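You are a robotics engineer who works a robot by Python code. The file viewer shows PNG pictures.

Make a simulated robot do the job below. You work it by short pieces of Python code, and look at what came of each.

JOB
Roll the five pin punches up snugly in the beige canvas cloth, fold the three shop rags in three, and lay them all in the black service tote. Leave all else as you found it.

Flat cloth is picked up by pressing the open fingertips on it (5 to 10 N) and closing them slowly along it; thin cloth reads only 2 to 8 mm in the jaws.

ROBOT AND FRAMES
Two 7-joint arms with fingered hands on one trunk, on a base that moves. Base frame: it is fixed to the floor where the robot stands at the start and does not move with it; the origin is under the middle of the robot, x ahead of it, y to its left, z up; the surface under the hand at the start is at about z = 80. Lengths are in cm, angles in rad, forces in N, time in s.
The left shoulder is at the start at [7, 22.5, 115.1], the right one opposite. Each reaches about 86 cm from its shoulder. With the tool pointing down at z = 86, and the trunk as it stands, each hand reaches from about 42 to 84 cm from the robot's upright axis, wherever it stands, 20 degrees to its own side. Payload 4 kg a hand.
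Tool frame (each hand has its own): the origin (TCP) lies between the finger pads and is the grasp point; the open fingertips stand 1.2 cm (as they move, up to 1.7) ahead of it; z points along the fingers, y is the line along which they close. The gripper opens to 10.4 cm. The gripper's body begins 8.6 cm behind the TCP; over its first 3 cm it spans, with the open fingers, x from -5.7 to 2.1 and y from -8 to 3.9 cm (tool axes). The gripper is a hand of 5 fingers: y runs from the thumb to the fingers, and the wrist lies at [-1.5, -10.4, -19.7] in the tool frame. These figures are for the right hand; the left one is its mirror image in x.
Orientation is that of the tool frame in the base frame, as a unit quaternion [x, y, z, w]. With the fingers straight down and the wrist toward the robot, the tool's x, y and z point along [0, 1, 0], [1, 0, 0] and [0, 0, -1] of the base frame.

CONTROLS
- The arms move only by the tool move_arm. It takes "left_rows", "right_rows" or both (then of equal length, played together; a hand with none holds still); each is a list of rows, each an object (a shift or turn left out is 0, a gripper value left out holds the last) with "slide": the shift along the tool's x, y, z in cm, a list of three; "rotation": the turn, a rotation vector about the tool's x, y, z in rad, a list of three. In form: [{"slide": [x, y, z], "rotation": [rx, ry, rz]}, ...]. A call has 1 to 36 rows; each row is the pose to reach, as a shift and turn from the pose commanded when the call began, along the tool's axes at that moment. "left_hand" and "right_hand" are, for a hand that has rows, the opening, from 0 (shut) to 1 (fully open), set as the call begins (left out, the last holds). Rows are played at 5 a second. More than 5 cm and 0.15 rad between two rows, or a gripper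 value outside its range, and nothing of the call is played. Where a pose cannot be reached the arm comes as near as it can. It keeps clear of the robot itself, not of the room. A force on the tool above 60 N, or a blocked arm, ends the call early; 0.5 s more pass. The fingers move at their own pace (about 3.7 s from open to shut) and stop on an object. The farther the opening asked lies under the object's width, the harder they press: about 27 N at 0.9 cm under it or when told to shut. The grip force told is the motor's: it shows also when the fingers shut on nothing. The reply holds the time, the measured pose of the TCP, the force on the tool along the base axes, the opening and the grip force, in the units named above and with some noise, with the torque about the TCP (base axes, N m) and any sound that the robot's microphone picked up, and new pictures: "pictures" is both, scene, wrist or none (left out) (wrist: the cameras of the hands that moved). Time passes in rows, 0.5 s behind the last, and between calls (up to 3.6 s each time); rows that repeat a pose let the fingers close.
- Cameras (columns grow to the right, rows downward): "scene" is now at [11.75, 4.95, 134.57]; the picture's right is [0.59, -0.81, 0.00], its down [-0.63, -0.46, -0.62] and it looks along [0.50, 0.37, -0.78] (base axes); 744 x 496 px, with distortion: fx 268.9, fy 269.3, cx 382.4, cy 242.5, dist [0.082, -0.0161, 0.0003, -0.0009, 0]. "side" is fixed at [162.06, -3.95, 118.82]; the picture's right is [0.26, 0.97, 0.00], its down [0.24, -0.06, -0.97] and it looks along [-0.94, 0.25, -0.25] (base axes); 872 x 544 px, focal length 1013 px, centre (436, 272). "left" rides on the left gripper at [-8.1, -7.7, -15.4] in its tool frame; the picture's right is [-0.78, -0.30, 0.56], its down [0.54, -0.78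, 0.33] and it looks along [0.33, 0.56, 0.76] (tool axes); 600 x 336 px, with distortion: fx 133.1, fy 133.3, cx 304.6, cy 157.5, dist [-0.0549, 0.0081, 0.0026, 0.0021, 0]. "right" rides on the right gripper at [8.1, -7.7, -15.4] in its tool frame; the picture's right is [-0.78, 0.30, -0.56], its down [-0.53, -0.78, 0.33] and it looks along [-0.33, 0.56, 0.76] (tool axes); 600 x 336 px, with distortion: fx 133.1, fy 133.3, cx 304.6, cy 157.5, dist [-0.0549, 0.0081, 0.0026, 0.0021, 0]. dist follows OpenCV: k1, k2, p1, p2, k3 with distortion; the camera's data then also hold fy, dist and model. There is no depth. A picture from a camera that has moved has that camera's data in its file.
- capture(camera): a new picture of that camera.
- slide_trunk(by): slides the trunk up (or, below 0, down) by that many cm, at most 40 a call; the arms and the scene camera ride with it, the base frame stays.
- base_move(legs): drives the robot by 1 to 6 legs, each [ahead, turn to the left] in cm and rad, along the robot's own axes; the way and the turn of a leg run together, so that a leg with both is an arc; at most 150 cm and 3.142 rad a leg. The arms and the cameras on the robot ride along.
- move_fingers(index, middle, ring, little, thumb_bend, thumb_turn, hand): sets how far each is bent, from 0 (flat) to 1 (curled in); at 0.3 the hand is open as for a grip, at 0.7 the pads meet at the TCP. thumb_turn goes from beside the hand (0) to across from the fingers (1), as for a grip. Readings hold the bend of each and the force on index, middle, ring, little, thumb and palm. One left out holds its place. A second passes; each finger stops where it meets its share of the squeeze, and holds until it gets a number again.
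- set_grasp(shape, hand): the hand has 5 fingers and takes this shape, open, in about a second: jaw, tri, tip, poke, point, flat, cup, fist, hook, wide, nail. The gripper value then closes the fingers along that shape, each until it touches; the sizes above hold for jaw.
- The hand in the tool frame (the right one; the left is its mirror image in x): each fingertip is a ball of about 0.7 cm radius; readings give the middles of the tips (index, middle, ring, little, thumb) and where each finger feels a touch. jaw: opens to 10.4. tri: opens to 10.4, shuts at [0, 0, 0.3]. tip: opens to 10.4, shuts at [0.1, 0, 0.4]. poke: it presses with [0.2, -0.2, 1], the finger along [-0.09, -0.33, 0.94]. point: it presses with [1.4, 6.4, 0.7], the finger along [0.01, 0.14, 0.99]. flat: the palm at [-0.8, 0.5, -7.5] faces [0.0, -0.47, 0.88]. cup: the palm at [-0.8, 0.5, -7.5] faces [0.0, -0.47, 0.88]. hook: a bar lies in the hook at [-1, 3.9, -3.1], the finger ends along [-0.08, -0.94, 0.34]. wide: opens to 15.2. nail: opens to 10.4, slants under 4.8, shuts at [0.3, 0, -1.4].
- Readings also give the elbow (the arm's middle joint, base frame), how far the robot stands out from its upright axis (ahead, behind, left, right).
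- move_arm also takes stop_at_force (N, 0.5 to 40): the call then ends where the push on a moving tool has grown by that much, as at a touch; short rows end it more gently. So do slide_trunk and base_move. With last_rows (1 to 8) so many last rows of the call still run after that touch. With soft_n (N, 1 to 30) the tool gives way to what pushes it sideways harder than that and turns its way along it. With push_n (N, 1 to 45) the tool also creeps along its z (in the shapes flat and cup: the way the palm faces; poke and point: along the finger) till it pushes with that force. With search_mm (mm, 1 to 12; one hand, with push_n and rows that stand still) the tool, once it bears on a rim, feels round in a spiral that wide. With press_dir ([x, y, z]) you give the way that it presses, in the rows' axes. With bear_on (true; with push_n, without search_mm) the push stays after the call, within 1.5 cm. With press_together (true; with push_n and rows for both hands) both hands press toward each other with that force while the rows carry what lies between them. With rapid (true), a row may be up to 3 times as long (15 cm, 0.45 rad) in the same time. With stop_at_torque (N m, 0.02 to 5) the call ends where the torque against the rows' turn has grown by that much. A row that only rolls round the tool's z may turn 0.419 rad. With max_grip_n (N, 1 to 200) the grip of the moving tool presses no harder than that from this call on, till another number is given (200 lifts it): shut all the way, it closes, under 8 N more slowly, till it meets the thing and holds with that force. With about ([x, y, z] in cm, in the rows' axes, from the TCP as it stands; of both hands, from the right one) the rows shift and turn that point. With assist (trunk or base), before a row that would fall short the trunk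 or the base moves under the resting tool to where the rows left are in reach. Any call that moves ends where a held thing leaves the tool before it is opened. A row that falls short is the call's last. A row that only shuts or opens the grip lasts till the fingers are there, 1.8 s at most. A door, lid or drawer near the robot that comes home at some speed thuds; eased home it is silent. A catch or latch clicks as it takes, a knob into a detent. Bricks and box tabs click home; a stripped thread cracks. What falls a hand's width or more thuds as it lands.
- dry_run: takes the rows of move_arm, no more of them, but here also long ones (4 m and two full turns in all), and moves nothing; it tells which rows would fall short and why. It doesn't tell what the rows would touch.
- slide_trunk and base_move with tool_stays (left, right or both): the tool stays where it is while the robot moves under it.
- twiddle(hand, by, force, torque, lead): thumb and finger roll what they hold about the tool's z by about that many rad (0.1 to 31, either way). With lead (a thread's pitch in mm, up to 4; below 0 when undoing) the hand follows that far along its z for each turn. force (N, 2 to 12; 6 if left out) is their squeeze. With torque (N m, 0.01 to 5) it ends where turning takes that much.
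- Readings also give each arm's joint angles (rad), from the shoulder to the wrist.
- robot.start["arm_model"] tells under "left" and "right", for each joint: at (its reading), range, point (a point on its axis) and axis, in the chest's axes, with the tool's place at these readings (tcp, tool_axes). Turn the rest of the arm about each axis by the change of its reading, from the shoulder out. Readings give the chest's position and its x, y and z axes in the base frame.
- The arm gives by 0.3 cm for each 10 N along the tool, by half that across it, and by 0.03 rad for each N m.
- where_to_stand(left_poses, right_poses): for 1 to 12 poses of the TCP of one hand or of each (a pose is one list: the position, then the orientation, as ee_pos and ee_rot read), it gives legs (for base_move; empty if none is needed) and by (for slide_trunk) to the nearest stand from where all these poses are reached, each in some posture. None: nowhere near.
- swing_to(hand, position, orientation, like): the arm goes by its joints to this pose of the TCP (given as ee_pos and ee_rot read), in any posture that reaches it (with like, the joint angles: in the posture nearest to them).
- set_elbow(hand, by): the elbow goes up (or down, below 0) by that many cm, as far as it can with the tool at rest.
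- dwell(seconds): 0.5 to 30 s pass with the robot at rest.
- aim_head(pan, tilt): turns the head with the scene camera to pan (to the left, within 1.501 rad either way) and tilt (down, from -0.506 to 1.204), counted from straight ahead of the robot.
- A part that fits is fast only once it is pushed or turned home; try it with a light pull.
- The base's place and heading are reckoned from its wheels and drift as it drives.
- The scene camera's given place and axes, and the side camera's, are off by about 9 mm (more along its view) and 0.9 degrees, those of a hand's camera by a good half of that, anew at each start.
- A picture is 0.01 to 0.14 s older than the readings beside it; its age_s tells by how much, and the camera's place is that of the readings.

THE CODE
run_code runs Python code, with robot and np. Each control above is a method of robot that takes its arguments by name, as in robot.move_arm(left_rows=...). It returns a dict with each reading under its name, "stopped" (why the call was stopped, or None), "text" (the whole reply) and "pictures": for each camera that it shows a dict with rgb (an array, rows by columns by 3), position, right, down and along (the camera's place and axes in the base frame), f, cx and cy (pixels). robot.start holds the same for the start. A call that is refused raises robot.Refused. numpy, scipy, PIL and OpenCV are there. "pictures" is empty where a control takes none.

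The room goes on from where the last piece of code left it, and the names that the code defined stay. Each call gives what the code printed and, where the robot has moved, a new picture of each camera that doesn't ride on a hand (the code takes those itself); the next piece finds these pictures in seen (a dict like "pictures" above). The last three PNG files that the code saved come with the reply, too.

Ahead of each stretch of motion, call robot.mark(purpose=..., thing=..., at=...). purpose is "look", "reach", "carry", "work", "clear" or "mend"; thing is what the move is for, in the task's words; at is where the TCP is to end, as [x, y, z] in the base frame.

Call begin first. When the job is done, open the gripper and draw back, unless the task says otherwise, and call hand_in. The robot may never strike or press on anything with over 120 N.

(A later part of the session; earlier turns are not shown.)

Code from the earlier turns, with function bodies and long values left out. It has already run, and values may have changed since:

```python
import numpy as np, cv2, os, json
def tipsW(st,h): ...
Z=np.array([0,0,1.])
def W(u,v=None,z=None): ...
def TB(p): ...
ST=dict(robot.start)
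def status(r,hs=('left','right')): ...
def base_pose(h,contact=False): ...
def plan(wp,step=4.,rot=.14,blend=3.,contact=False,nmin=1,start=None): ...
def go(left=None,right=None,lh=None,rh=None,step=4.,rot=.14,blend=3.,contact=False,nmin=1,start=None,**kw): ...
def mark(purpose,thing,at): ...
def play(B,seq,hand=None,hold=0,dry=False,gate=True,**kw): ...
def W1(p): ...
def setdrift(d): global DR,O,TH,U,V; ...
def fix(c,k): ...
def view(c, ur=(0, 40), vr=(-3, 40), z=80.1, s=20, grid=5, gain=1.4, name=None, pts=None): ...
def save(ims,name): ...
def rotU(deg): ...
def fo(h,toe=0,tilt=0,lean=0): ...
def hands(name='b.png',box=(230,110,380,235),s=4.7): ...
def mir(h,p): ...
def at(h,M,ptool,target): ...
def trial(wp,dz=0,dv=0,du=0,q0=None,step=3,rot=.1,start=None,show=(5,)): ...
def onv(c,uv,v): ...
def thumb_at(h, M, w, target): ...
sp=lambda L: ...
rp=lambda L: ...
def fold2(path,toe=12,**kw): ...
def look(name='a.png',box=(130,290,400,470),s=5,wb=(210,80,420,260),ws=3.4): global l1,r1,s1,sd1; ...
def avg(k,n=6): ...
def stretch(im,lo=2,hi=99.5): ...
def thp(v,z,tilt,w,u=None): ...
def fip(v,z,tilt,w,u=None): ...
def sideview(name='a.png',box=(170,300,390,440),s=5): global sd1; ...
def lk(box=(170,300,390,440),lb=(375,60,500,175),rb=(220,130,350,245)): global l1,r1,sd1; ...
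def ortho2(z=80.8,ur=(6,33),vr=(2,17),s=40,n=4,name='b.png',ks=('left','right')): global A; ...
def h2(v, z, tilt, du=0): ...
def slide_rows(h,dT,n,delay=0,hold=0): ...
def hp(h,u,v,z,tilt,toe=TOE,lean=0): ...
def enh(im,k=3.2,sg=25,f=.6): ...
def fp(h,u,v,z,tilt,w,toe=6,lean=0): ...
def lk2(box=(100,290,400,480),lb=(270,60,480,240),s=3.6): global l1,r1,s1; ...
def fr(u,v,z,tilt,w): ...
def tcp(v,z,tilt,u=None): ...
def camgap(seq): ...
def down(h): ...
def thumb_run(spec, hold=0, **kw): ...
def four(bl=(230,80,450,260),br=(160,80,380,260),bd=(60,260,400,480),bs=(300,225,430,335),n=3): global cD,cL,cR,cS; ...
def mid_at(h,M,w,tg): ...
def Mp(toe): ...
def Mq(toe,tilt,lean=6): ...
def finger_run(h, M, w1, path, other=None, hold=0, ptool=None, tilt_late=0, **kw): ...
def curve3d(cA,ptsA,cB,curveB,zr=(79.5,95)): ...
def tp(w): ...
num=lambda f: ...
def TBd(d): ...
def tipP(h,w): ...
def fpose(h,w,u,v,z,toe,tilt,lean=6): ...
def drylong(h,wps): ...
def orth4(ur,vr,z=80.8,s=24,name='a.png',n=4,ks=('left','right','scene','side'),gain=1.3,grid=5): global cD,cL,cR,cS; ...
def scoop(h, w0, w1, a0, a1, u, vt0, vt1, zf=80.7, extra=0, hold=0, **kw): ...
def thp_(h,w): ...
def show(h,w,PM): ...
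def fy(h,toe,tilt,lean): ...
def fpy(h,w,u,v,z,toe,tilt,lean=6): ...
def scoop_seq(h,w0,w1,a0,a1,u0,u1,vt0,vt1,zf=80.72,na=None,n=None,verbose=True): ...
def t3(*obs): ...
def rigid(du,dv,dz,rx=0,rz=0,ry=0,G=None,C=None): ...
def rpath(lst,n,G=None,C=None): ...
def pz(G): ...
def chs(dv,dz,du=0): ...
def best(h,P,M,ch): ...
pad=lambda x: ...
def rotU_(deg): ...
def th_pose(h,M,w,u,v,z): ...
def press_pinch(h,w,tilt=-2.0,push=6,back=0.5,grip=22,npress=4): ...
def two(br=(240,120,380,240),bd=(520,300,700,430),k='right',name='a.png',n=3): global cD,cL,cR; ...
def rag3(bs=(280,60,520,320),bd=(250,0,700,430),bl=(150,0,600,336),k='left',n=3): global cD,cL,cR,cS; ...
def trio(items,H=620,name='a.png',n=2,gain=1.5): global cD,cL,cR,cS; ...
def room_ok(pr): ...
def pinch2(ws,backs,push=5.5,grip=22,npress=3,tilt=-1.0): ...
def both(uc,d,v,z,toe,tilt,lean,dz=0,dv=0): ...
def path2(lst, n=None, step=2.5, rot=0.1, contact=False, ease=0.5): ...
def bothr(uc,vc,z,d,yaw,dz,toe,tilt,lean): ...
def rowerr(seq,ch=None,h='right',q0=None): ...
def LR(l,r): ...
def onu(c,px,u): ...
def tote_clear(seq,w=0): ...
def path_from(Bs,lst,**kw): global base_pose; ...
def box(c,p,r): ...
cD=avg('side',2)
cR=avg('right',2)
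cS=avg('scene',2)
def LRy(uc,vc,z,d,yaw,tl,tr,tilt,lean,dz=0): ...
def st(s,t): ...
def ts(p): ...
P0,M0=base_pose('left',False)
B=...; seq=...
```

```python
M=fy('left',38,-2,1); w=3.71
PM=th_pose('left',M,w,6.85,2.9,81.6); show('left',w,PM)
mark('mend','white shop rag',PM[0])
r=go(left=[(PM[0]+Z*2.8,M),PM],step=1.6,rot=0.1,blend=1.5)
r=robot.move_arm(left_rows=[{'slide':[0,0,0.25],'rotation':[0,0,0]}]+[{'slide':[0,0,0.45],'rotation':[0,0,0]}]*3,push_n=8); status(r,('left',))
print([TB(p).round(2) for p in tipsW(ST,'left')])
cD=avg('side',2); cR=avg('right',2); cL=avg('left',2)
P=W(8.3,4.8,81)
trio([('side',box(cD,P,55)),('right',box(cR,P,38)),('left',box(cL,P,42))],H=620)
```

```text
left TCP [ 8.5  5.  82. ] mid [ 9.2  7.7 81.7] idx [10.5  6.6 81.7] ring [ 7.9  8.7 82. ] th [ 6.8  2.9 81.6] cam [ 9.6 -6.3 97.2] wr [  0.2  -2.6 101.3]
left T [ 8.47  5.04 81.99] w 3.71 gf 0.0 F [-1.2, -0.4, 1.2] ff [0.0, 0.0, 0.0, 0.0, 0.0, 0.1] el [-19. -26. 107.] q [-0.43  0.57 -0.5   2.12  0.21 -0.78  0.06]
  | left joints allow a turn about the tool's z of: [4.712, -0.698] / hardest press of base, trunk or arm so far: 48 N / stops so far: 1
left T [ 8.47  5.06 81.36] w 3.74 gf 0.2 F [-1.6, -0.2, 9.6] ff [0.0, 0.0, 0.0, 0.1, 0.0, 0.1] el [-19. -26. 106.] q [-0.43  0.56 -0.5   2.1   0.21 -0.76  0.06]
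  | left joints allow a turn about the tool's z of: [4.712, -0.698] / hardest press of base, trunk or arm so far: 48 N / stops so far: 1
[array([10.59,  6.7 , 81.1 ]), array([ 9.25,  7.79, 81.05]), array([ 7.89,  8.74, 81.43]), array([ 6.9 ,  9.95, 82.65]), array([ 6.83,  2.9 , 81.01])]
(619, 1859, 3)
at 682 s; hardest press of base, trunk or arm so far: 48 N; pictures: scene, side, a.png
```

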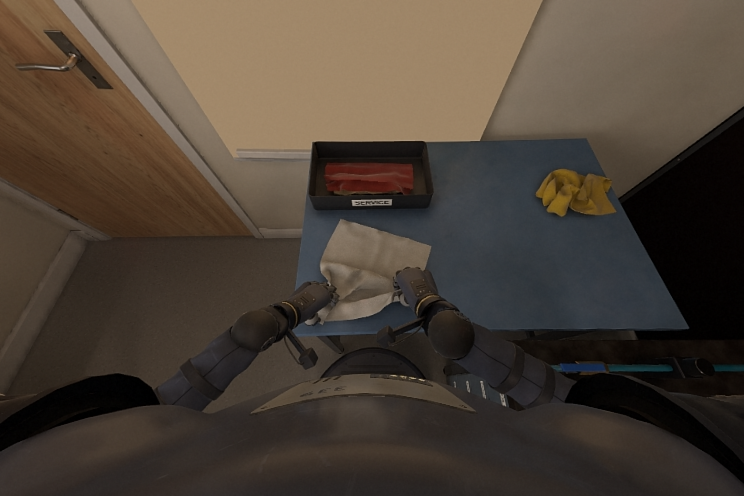

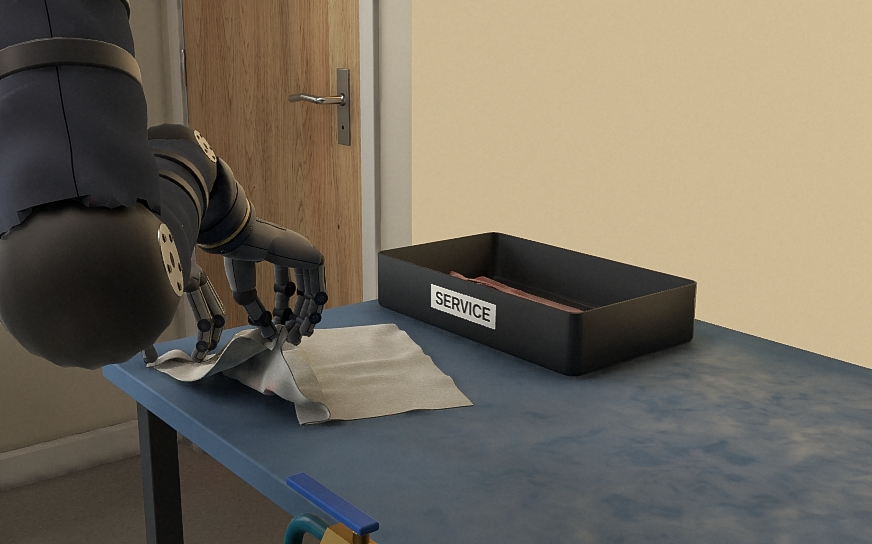

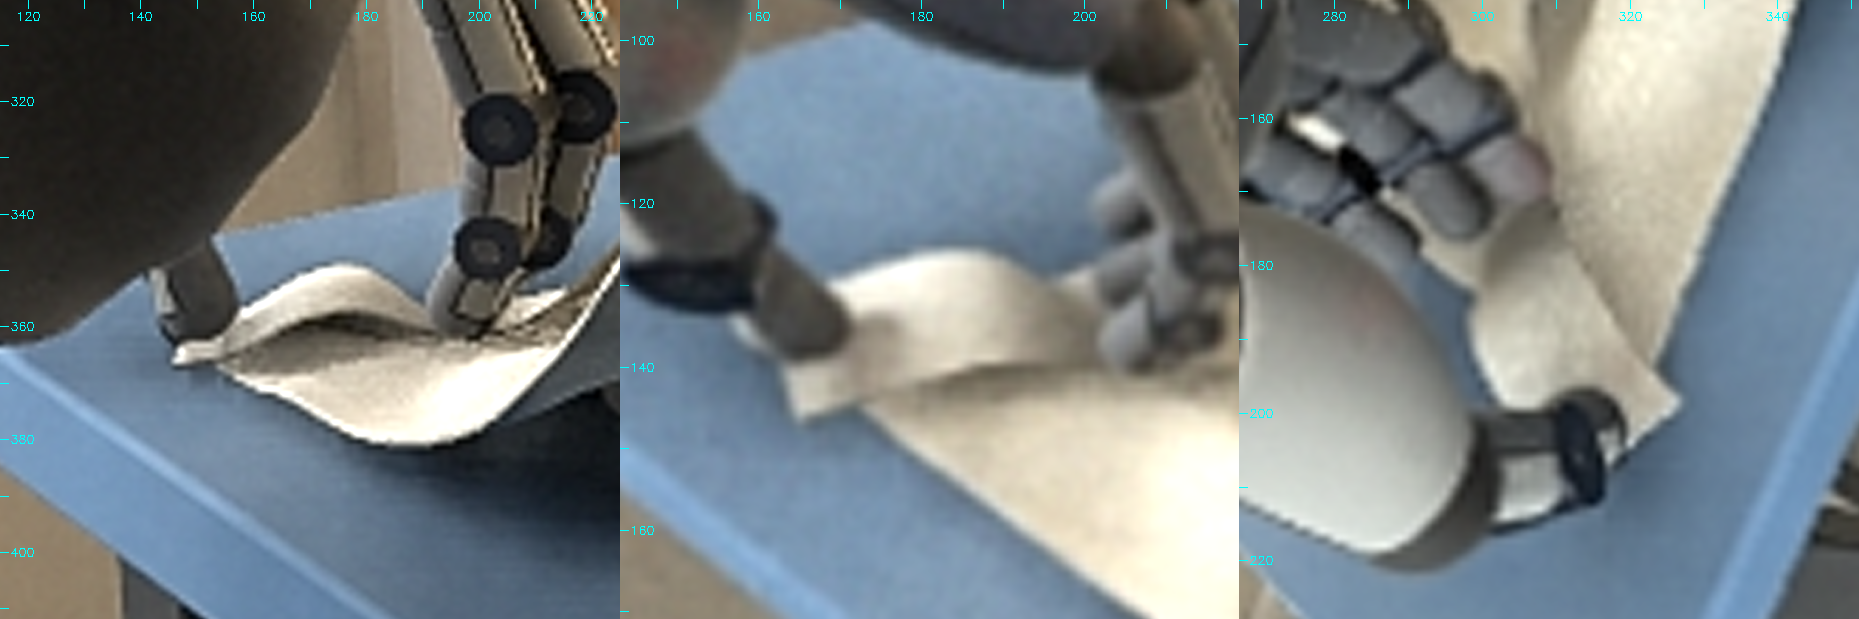

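```python
rows=[{'slide':[0,-0.3*min(3.7,0.56*k),0],'rotation':[0,0,0]} for k in range(1,11)]
r=robot.move_arm(left_rows=rows,left_hand=0.0,push_n=8,max_grip_n=18); status(r,('left',))
p=TB(ST['left_ee_pos'])
mark('work','white shop rag',W(*st(23,-10),93))
l=[LR((p[0],p[1]+0.1,p[2]+1.6,38,-3,1),(27.5,7.1,88.8,12,-9,5)),LR((*st(26.5,-9.2),88,34,-10,4),(*st(21,10.2),91.5,8,-15,5)),LR((*st(23,-9.8),93,30,-16,5),(*st(22.5,10.9),94,5,-20,5))]
B,seq,n=path2(l,step=1.5,contact=True); print(n,[round(float(np.linalg.norm(a[0]-b[0])),1) for a,b in zip(seq['left'],seq['right'])]); r=play(B,seq)
orth4((-4,42),(-4,36),z=80.5,s=19,name='a.png',n=3,gain=1.2)
trio([('side',(140,230,500,440)),('right',(120,70,380,300))],H=620,name='b.png',n=3,gain=1.1)
```

```text
left T [ 7.88  4.25 81.32] w 0.0 gf 17.7 F [-0.4, 1.3, 10.4] ff [0.1, 0.0, 0.1, 0.0, 0.1, 0.0] el [-20. -27. 107.] q [-0.46  0.58 -0.49  2.11  0.2  -0.73  0.06]
  | left joints allow a turn about the tool's z of: [4.712, -0.698] / hardest press of base, trunk or arm so far: 48 N / stops so far: 1
11 [21.0, 20.7, 20.5, 20.4, 20.4, 20.5, 20.5, 20.5, 20.6, 20.7, 20.7]
left T [ 7.96 10.29 93.03] w 0.0 gf 17.9 F [-0.3, -0.9, 1.8] ff [0.0, 0.0, 0.0, 0.0, 0.0, 0.0] el [-21. -26. 108.] q [-0.46  0.62 -0.32  2.35  0.3  -0.74  0.19]
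right T [27.63  3.7  94.03] w 0.17 gf 18.2 F [-0.2, 1.8, -0.2] ff [0.1, 0.1, 0.1, 0.1, 0.1, 0.0] el [ 59. -28. 106.] q [-0.4   0.56 -0.96  2.4  -0.83 -1.09  1.1 ]
  | left joints allow a turn about the tool's z of: [5.061, -0.698] / right joints allow a turn about the tool's z of: [1.047, -4.887] / hardest press of base, trunk or arm so far: 48 N / stops so far: 1
(620, 1762, 3)
at 688 s; hardest press of base, trunk or arm so far: 48 N; pictures: scene, side, a.png, b.png
```

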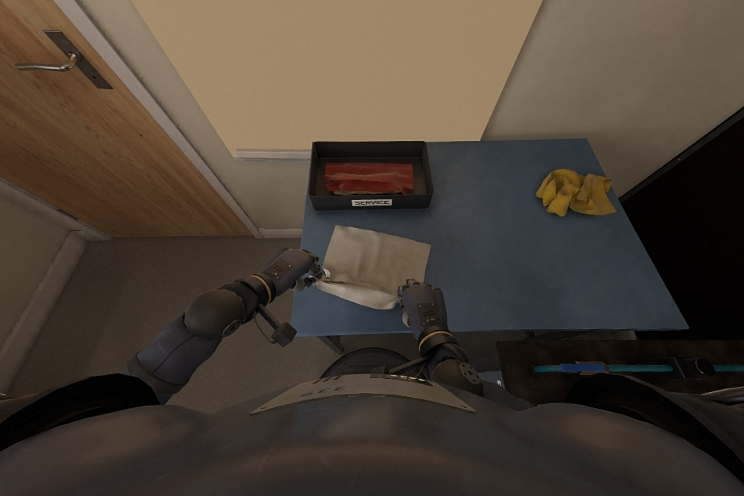

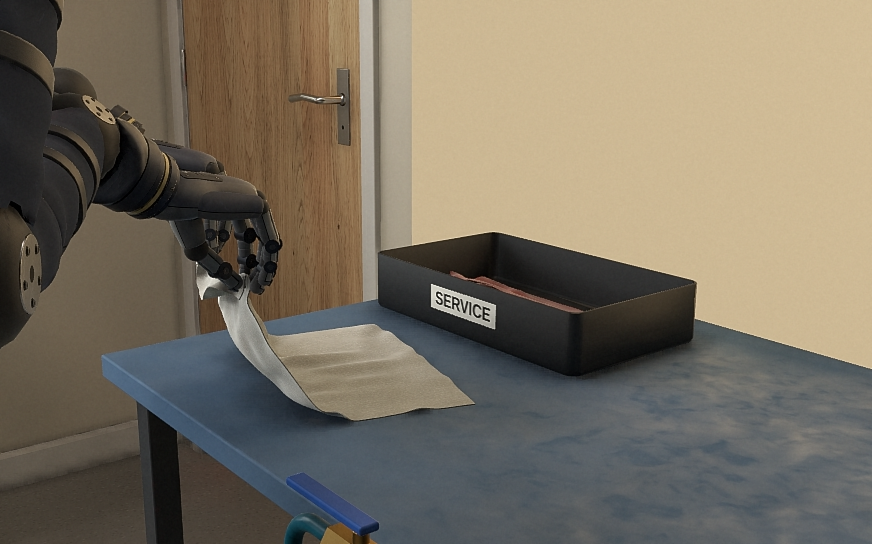

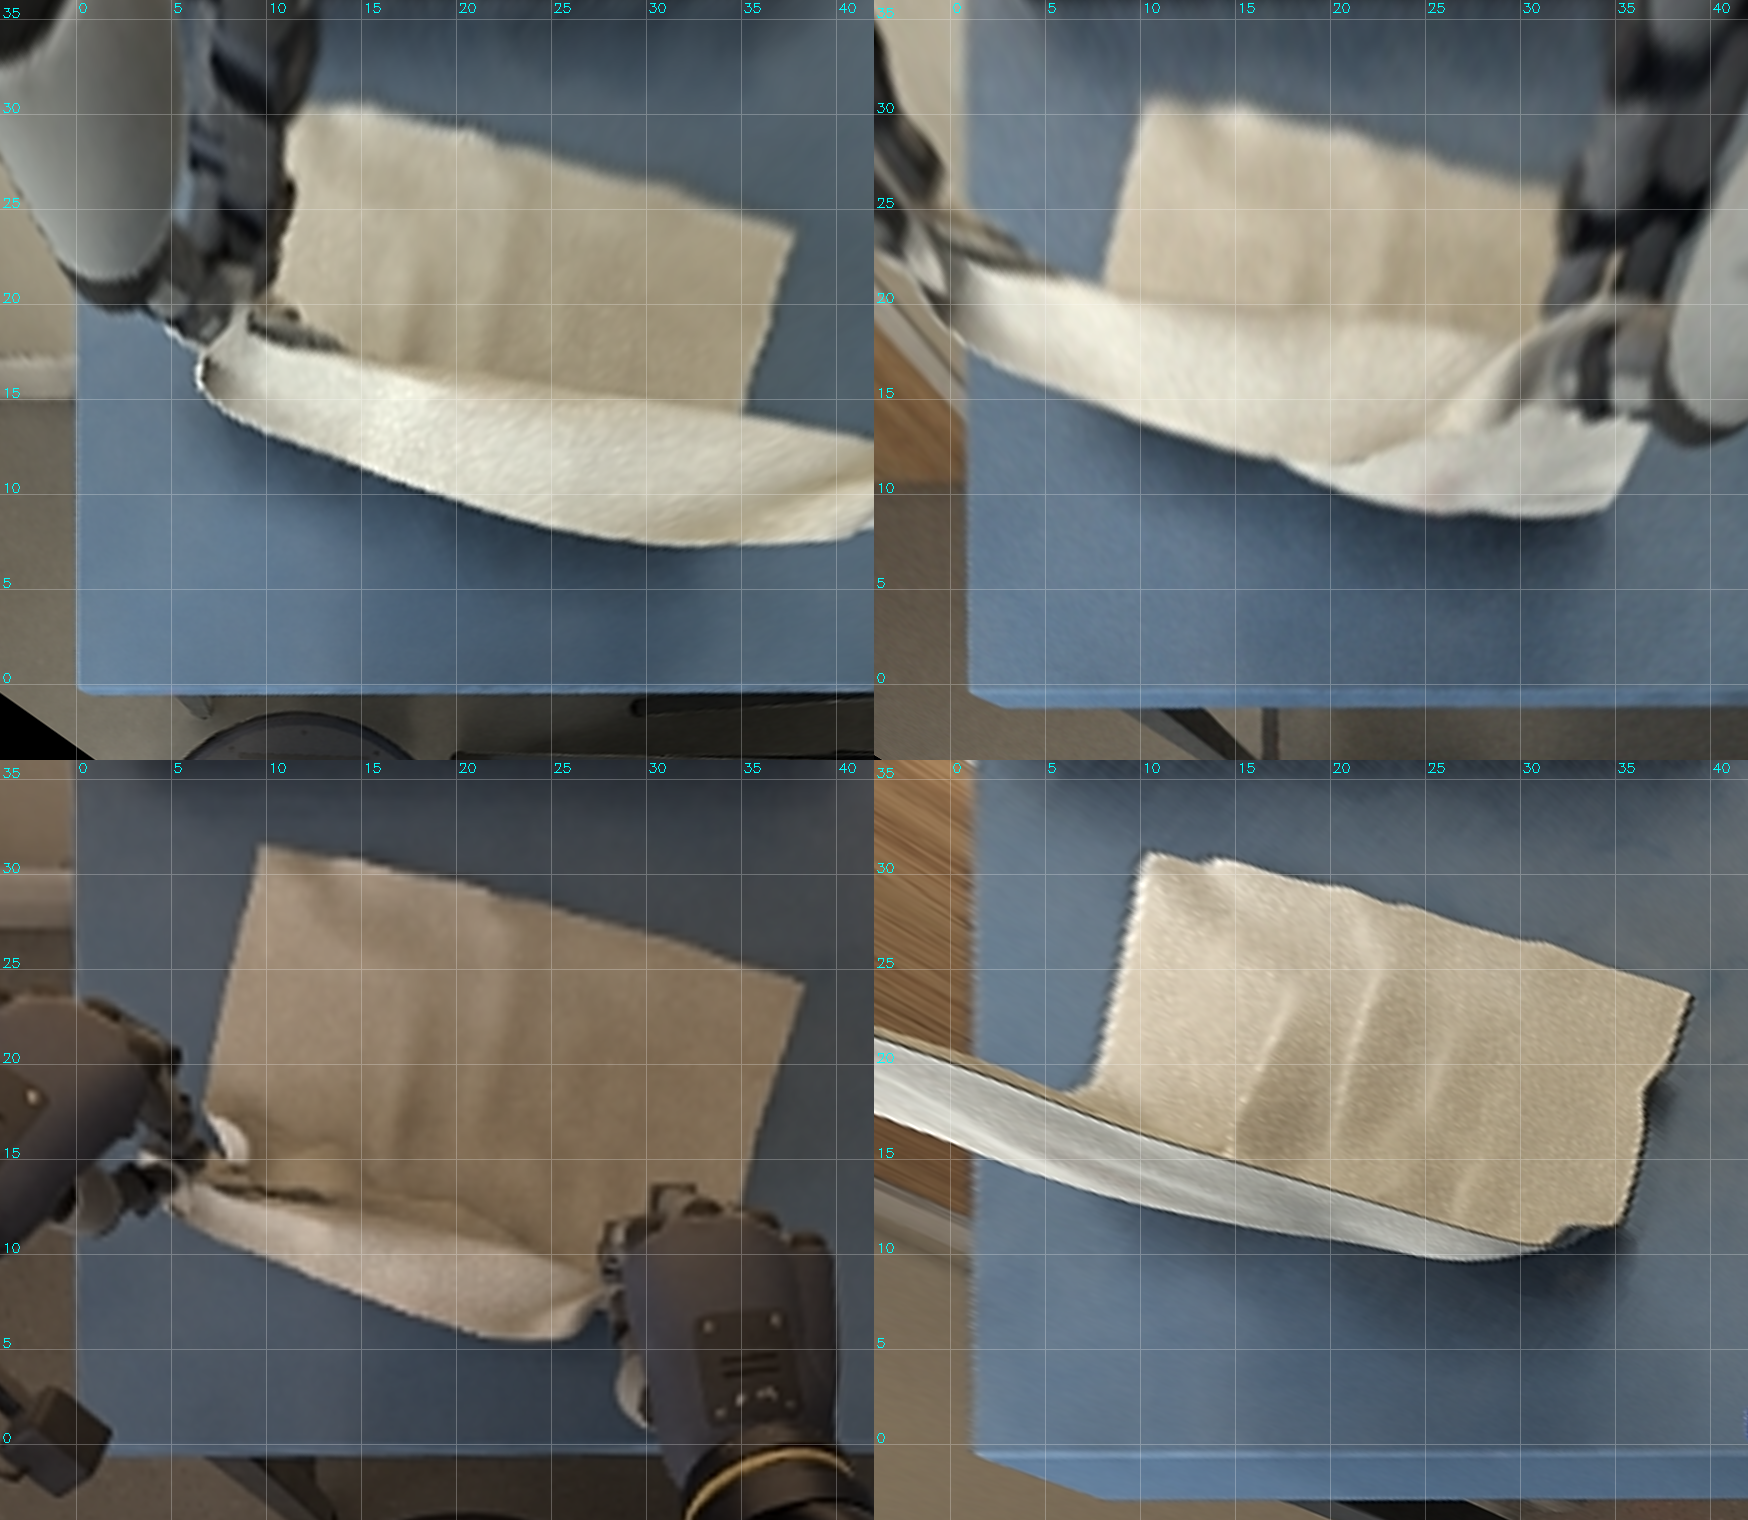

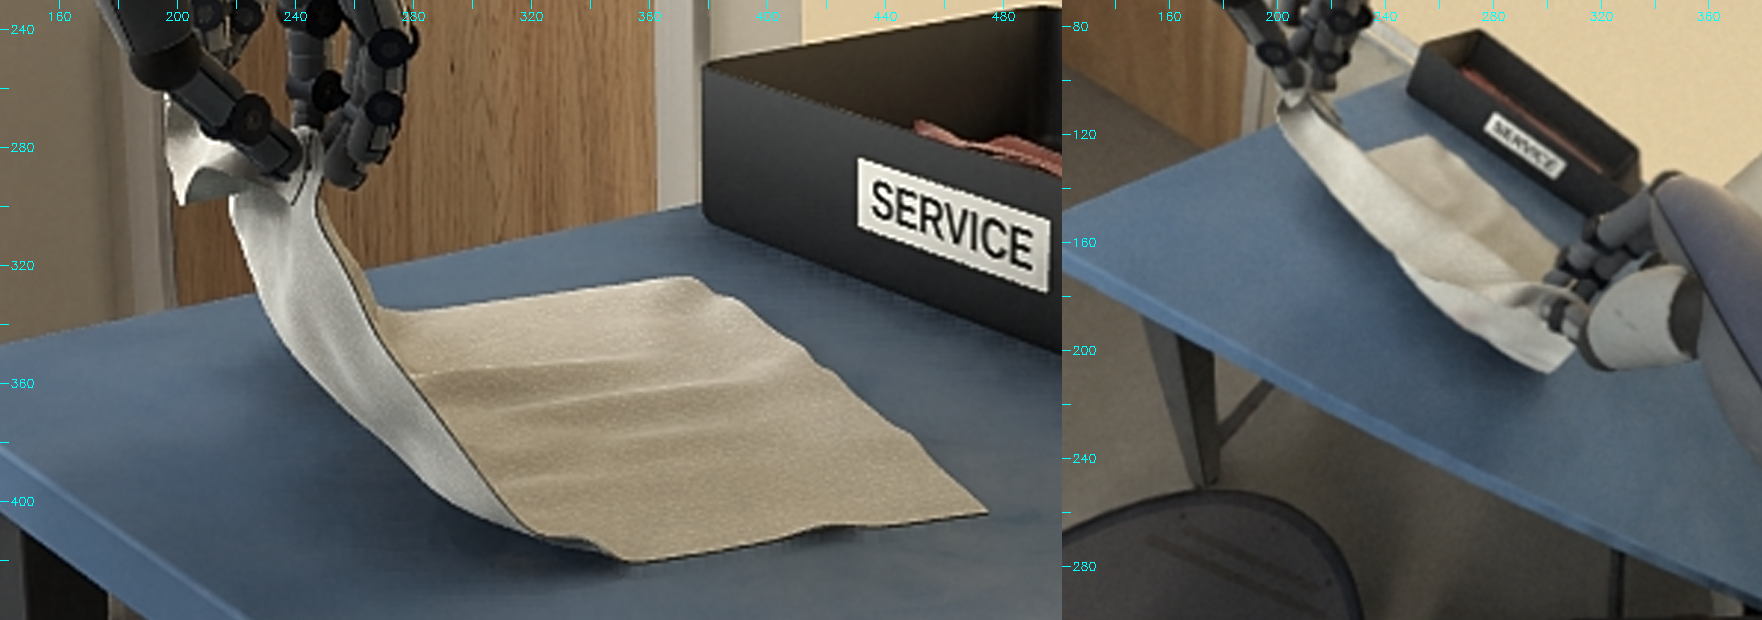

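```python
Hm=np.array([24.25,27.65]); dS=np.array([-0.248,-0.969]); eT=np.array([0.969,-0.248])
def FS(sl,zl,sr,zr,tilt,tl=-10.8,tr=10.2,toe=15,lean=4): return LR((*st(sl,tl),zl,toe+14,tilt,lean),(*st(sr,tr),zr,toe-14,tilt,lean))
l=[FS(22.3,89,23.6,89.8,-15,-11.1,9.7),FS(20.2,87.4,21,88,-12,-10.9,10),FS(16,85.6,16.5,86,-7,-10.7,10.4),FS(12.8,83.3,13,83.5,-3,-10.6,10.5,lean=3),FS(11.9,82.0,11.9,82.0,-2,-10.6,10.5,lean=3)]
B,seq,n=path2(l,step=1.4); print(n,camgap(seq).round(0))
mark('work','white shop rag',seq['right'][-1][0]); r=play(B,seq)
orth4((-1,42),(0,36),z=80.8,s=20,name='a.png',n=3,gain=1.2)
trio([('side',(220,280,500,450)),('right',(140,70,380,270))],H=640,name='b.png',n=3,gain=1.1)
```

```text
17 [15. 15. 14. 14. 13. 13. 13. 13. 13. 13. 12. 12. 12. 12. 11. 11. 11.]
left T [11.06 18.74 81.97] w 0.0 gf 18.0 F [-0.2, 1.3, 2.3] ff [0.0, 0.0, 0.0, 0.1, 0.0, 0.0] el [-14. -16. 102.] q [-0.05  0.38 -0.51  1.84  0.3  -0.92  0.11]
right T [31.59 13.61 82.01] w 0.17 gf 17.9 F [-1.0, -1.6, 1.9] ff [0.1, 0.1, 0.1, 0.1, 0.0, 0.1] el [ 57. -18. 103.] q [-0.04  0.49 -0.81  1.97 -0.22 -1.1   0.98]
  | left joints allow a turn about the tool's z of: [3.665, -0.873] / right joints allow a turn about the tool's z of: [1.222, -4.887] / hardest press of base, trunk or arm so far: 48 N / stops so far: 1
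(640, 1822, 3)
at 692 s; hardest press of base, trunk or arm so far: 48 N; pictures: scene, side, a.png, b.png
```

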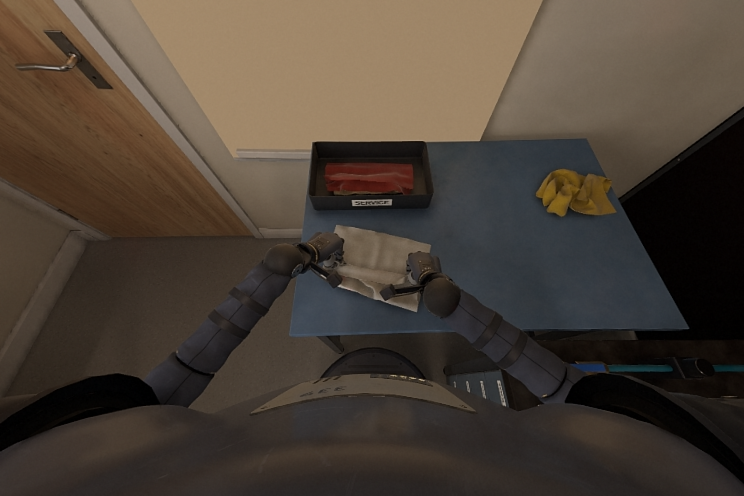

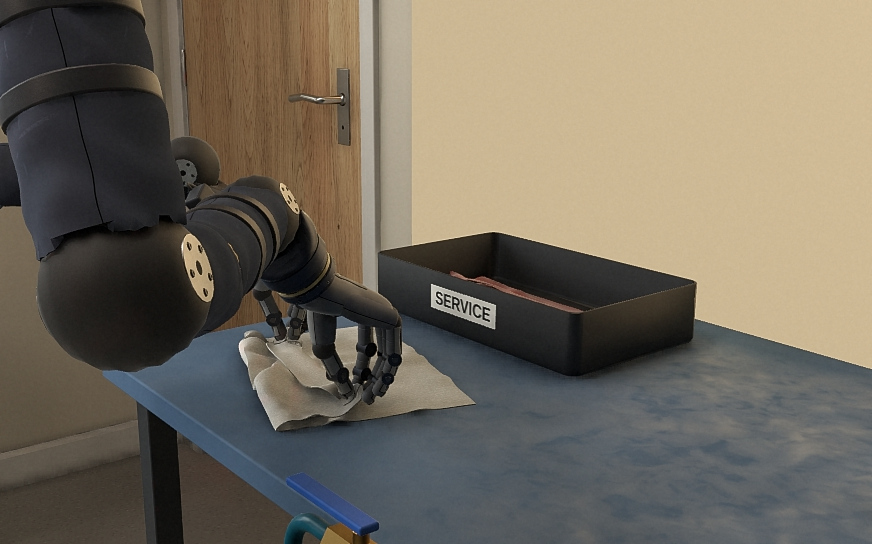

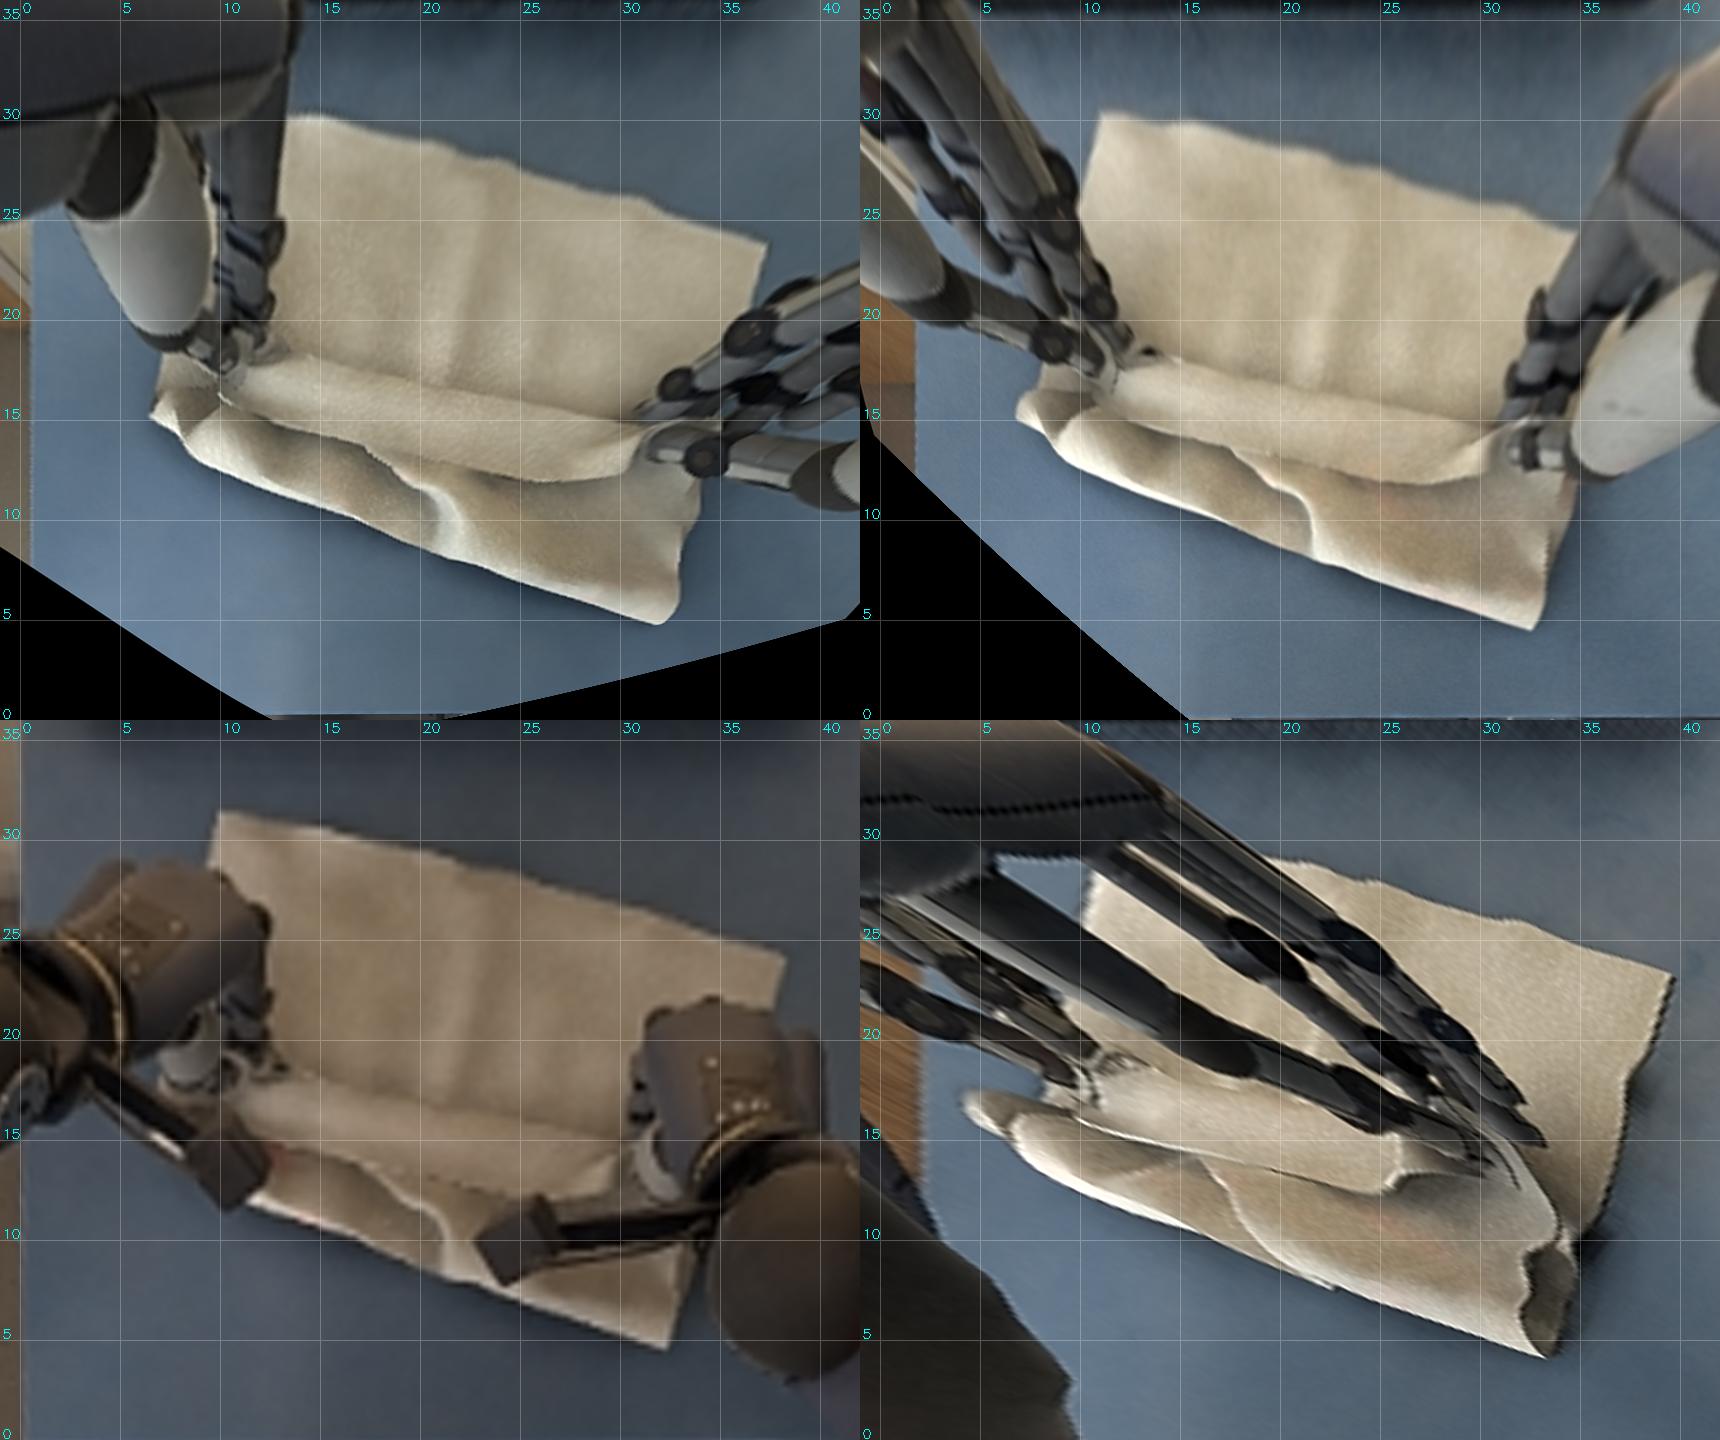

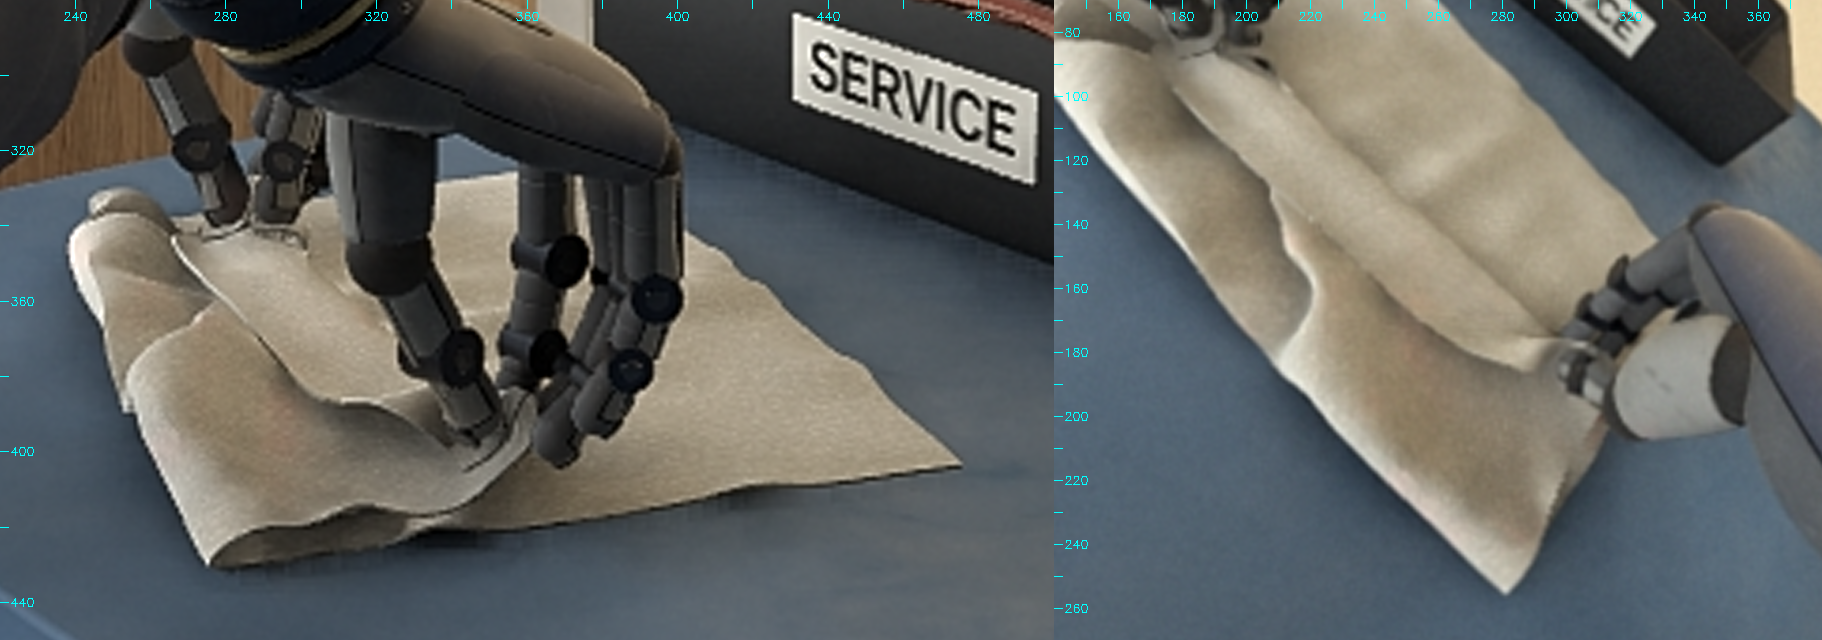

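```python
mark('work','white shop rag',W(*st(10.2,10.5),81.4))
B,seq,n=path2([FS(10.9,81.9,10.9,81.9,-1.5,-10.6,10.5,lean=2.5)],n=2); r=play(B,seq)
B,seq,n=path2([FS(10.2,81.85,10.2,81.85,-1,-10.6,10.5,lean=2.5)],n=8,ease=0); r=play(B,seq,{'left':4.4/10.4,'right':4.4/10.4})
rows=[{'slide':[0,0,0.2],'rotation':[0,0,0]}]+[{'slide':[0,0,0.4],'rotation':[0,0,0]}]*3
r=robot.move_arm(left_rows=rows,right_rows=rows,push_n=7.5); status(r)
for h in ('left','right'): print(h,[TB(p).round(2) for p in tipsW(ST,h)])
orth4((-1,42),(0,36),z=80.8,s=20,name='a.png',n=3,gain=1.2)
cD=avg('side',2); cR=avg('right',2); cL=avg('left',2)
trio([('side',(230,290,440,450)),('right',box(cR,ST['right_ee_pos'],45)),('left',box(cL,ST['left_ee_pos'],45))],H=580,name='b.png',n=3,gain=1.1)
```

```text
left T [11.28 19.66 81.88] w 0.0 gf 18.1 F [-0.5, -0.7, 2.8] ff [0.0, 0.0, 0.1, 0.0, 0.1, 0.1] el [-13. -15. 102.] q [-0.02  0.36 -0.52  1.81  0.28 -0.94  0.11]
right T [31.7  14.43 81.88] w 0.17 gf 17.9 F [-1.8, -1.2, 2.0] ff [0.1, 0.0, 0.0, 0.0, 0.1, 0.0] el [ 57. -18. 103.] q [-0.03  0.49 -0.81  1.95 -0.2  -1.09  0.97]
  | left joints allow a turn about the tool's z of: [3.665, -0.873] / right joints allow a turn about the tool's z of: [1.222, -4.887] / hardest press of base, trunk or arm so far: 48 N / stops so far: 1
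left T [11.42 20.44 81.81] w 4.41 gf 0.1 F [-1.1, 0.1, 2.2] ff [0.0, 0.0, 0.0, 0.0, 0.1, 0.0] el [-13. -14. 102.] q [ 0.01  0.35 -0.52  1.79  0.29 -0.95  0.1 ]
right T [31.87 15.18 81.81] w 4.35 gf 0.2 F [0.5, -0.5, 0.0] ff [0.0, 0.1, 0.0, 0.0, 0.1, 0.0] el [ 57. -17. 103.] q [ 0.    0.48 -0.8   1.93 -0.17 -1.11  0.95]
  | left joints allow a turn about the tool's z of: [3.491, -0.873] / right joints allow a turn about the tool's z of: [1.222, -4.538] / hardest press of base, trunk or arm so far: 48 N / stops so far: 1
left T [11.46 20.4  81.27] w 4.47 gf 0.0 F [-1.2, -0.1, 7.5] ff [0.0, 0.1, 0.0, 0.0, 0.0, 0.0] el [-12. -14. 102.] q [ 0.01  0.35 -0.52  1.77  0.29 -0.93  0.1 ]
right T [31.84 15.2  81.27] w 4.41 gf 0.0 F [0.1, -0.9, 6.7] ff [0.0, 0.1, 0.0, 0.0, 0.1, 0.0] el [ 57. -17. 103.] q [ 0.    0.48 -0.8   1.91 -0.17 -1.09  0.95]
  | left joints allow a turn about the tool's z of: [3.491, -0.873] / right joints allow a turn about the tool's z of: [1.222, -4.538] / hardest press of base, trunk or arm so far: 48 N / stops so far: 1
left [array([13.43, 22.69, 80.96]), array([11.9 , 23.47, 80.96]), array([10.44, 24.28, 81.12]), array([ 9.28, 25.1 , 82.36]), array([10.01, 17.75, 80.93])]
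right [array([31.16, 18.1 , 80.99]), array([32.82, 18.17, 80.86]), array([34.56, 18.11, 81.19]), array([36.09, 18.33, 82.3 ]), array([31.84, 12.23, 80.94])]
(580, 1921, 3)
at 696 s; hardest press of base, trunk or arm so far: 48 N; pictures: scene, side, a.png, b.png
```

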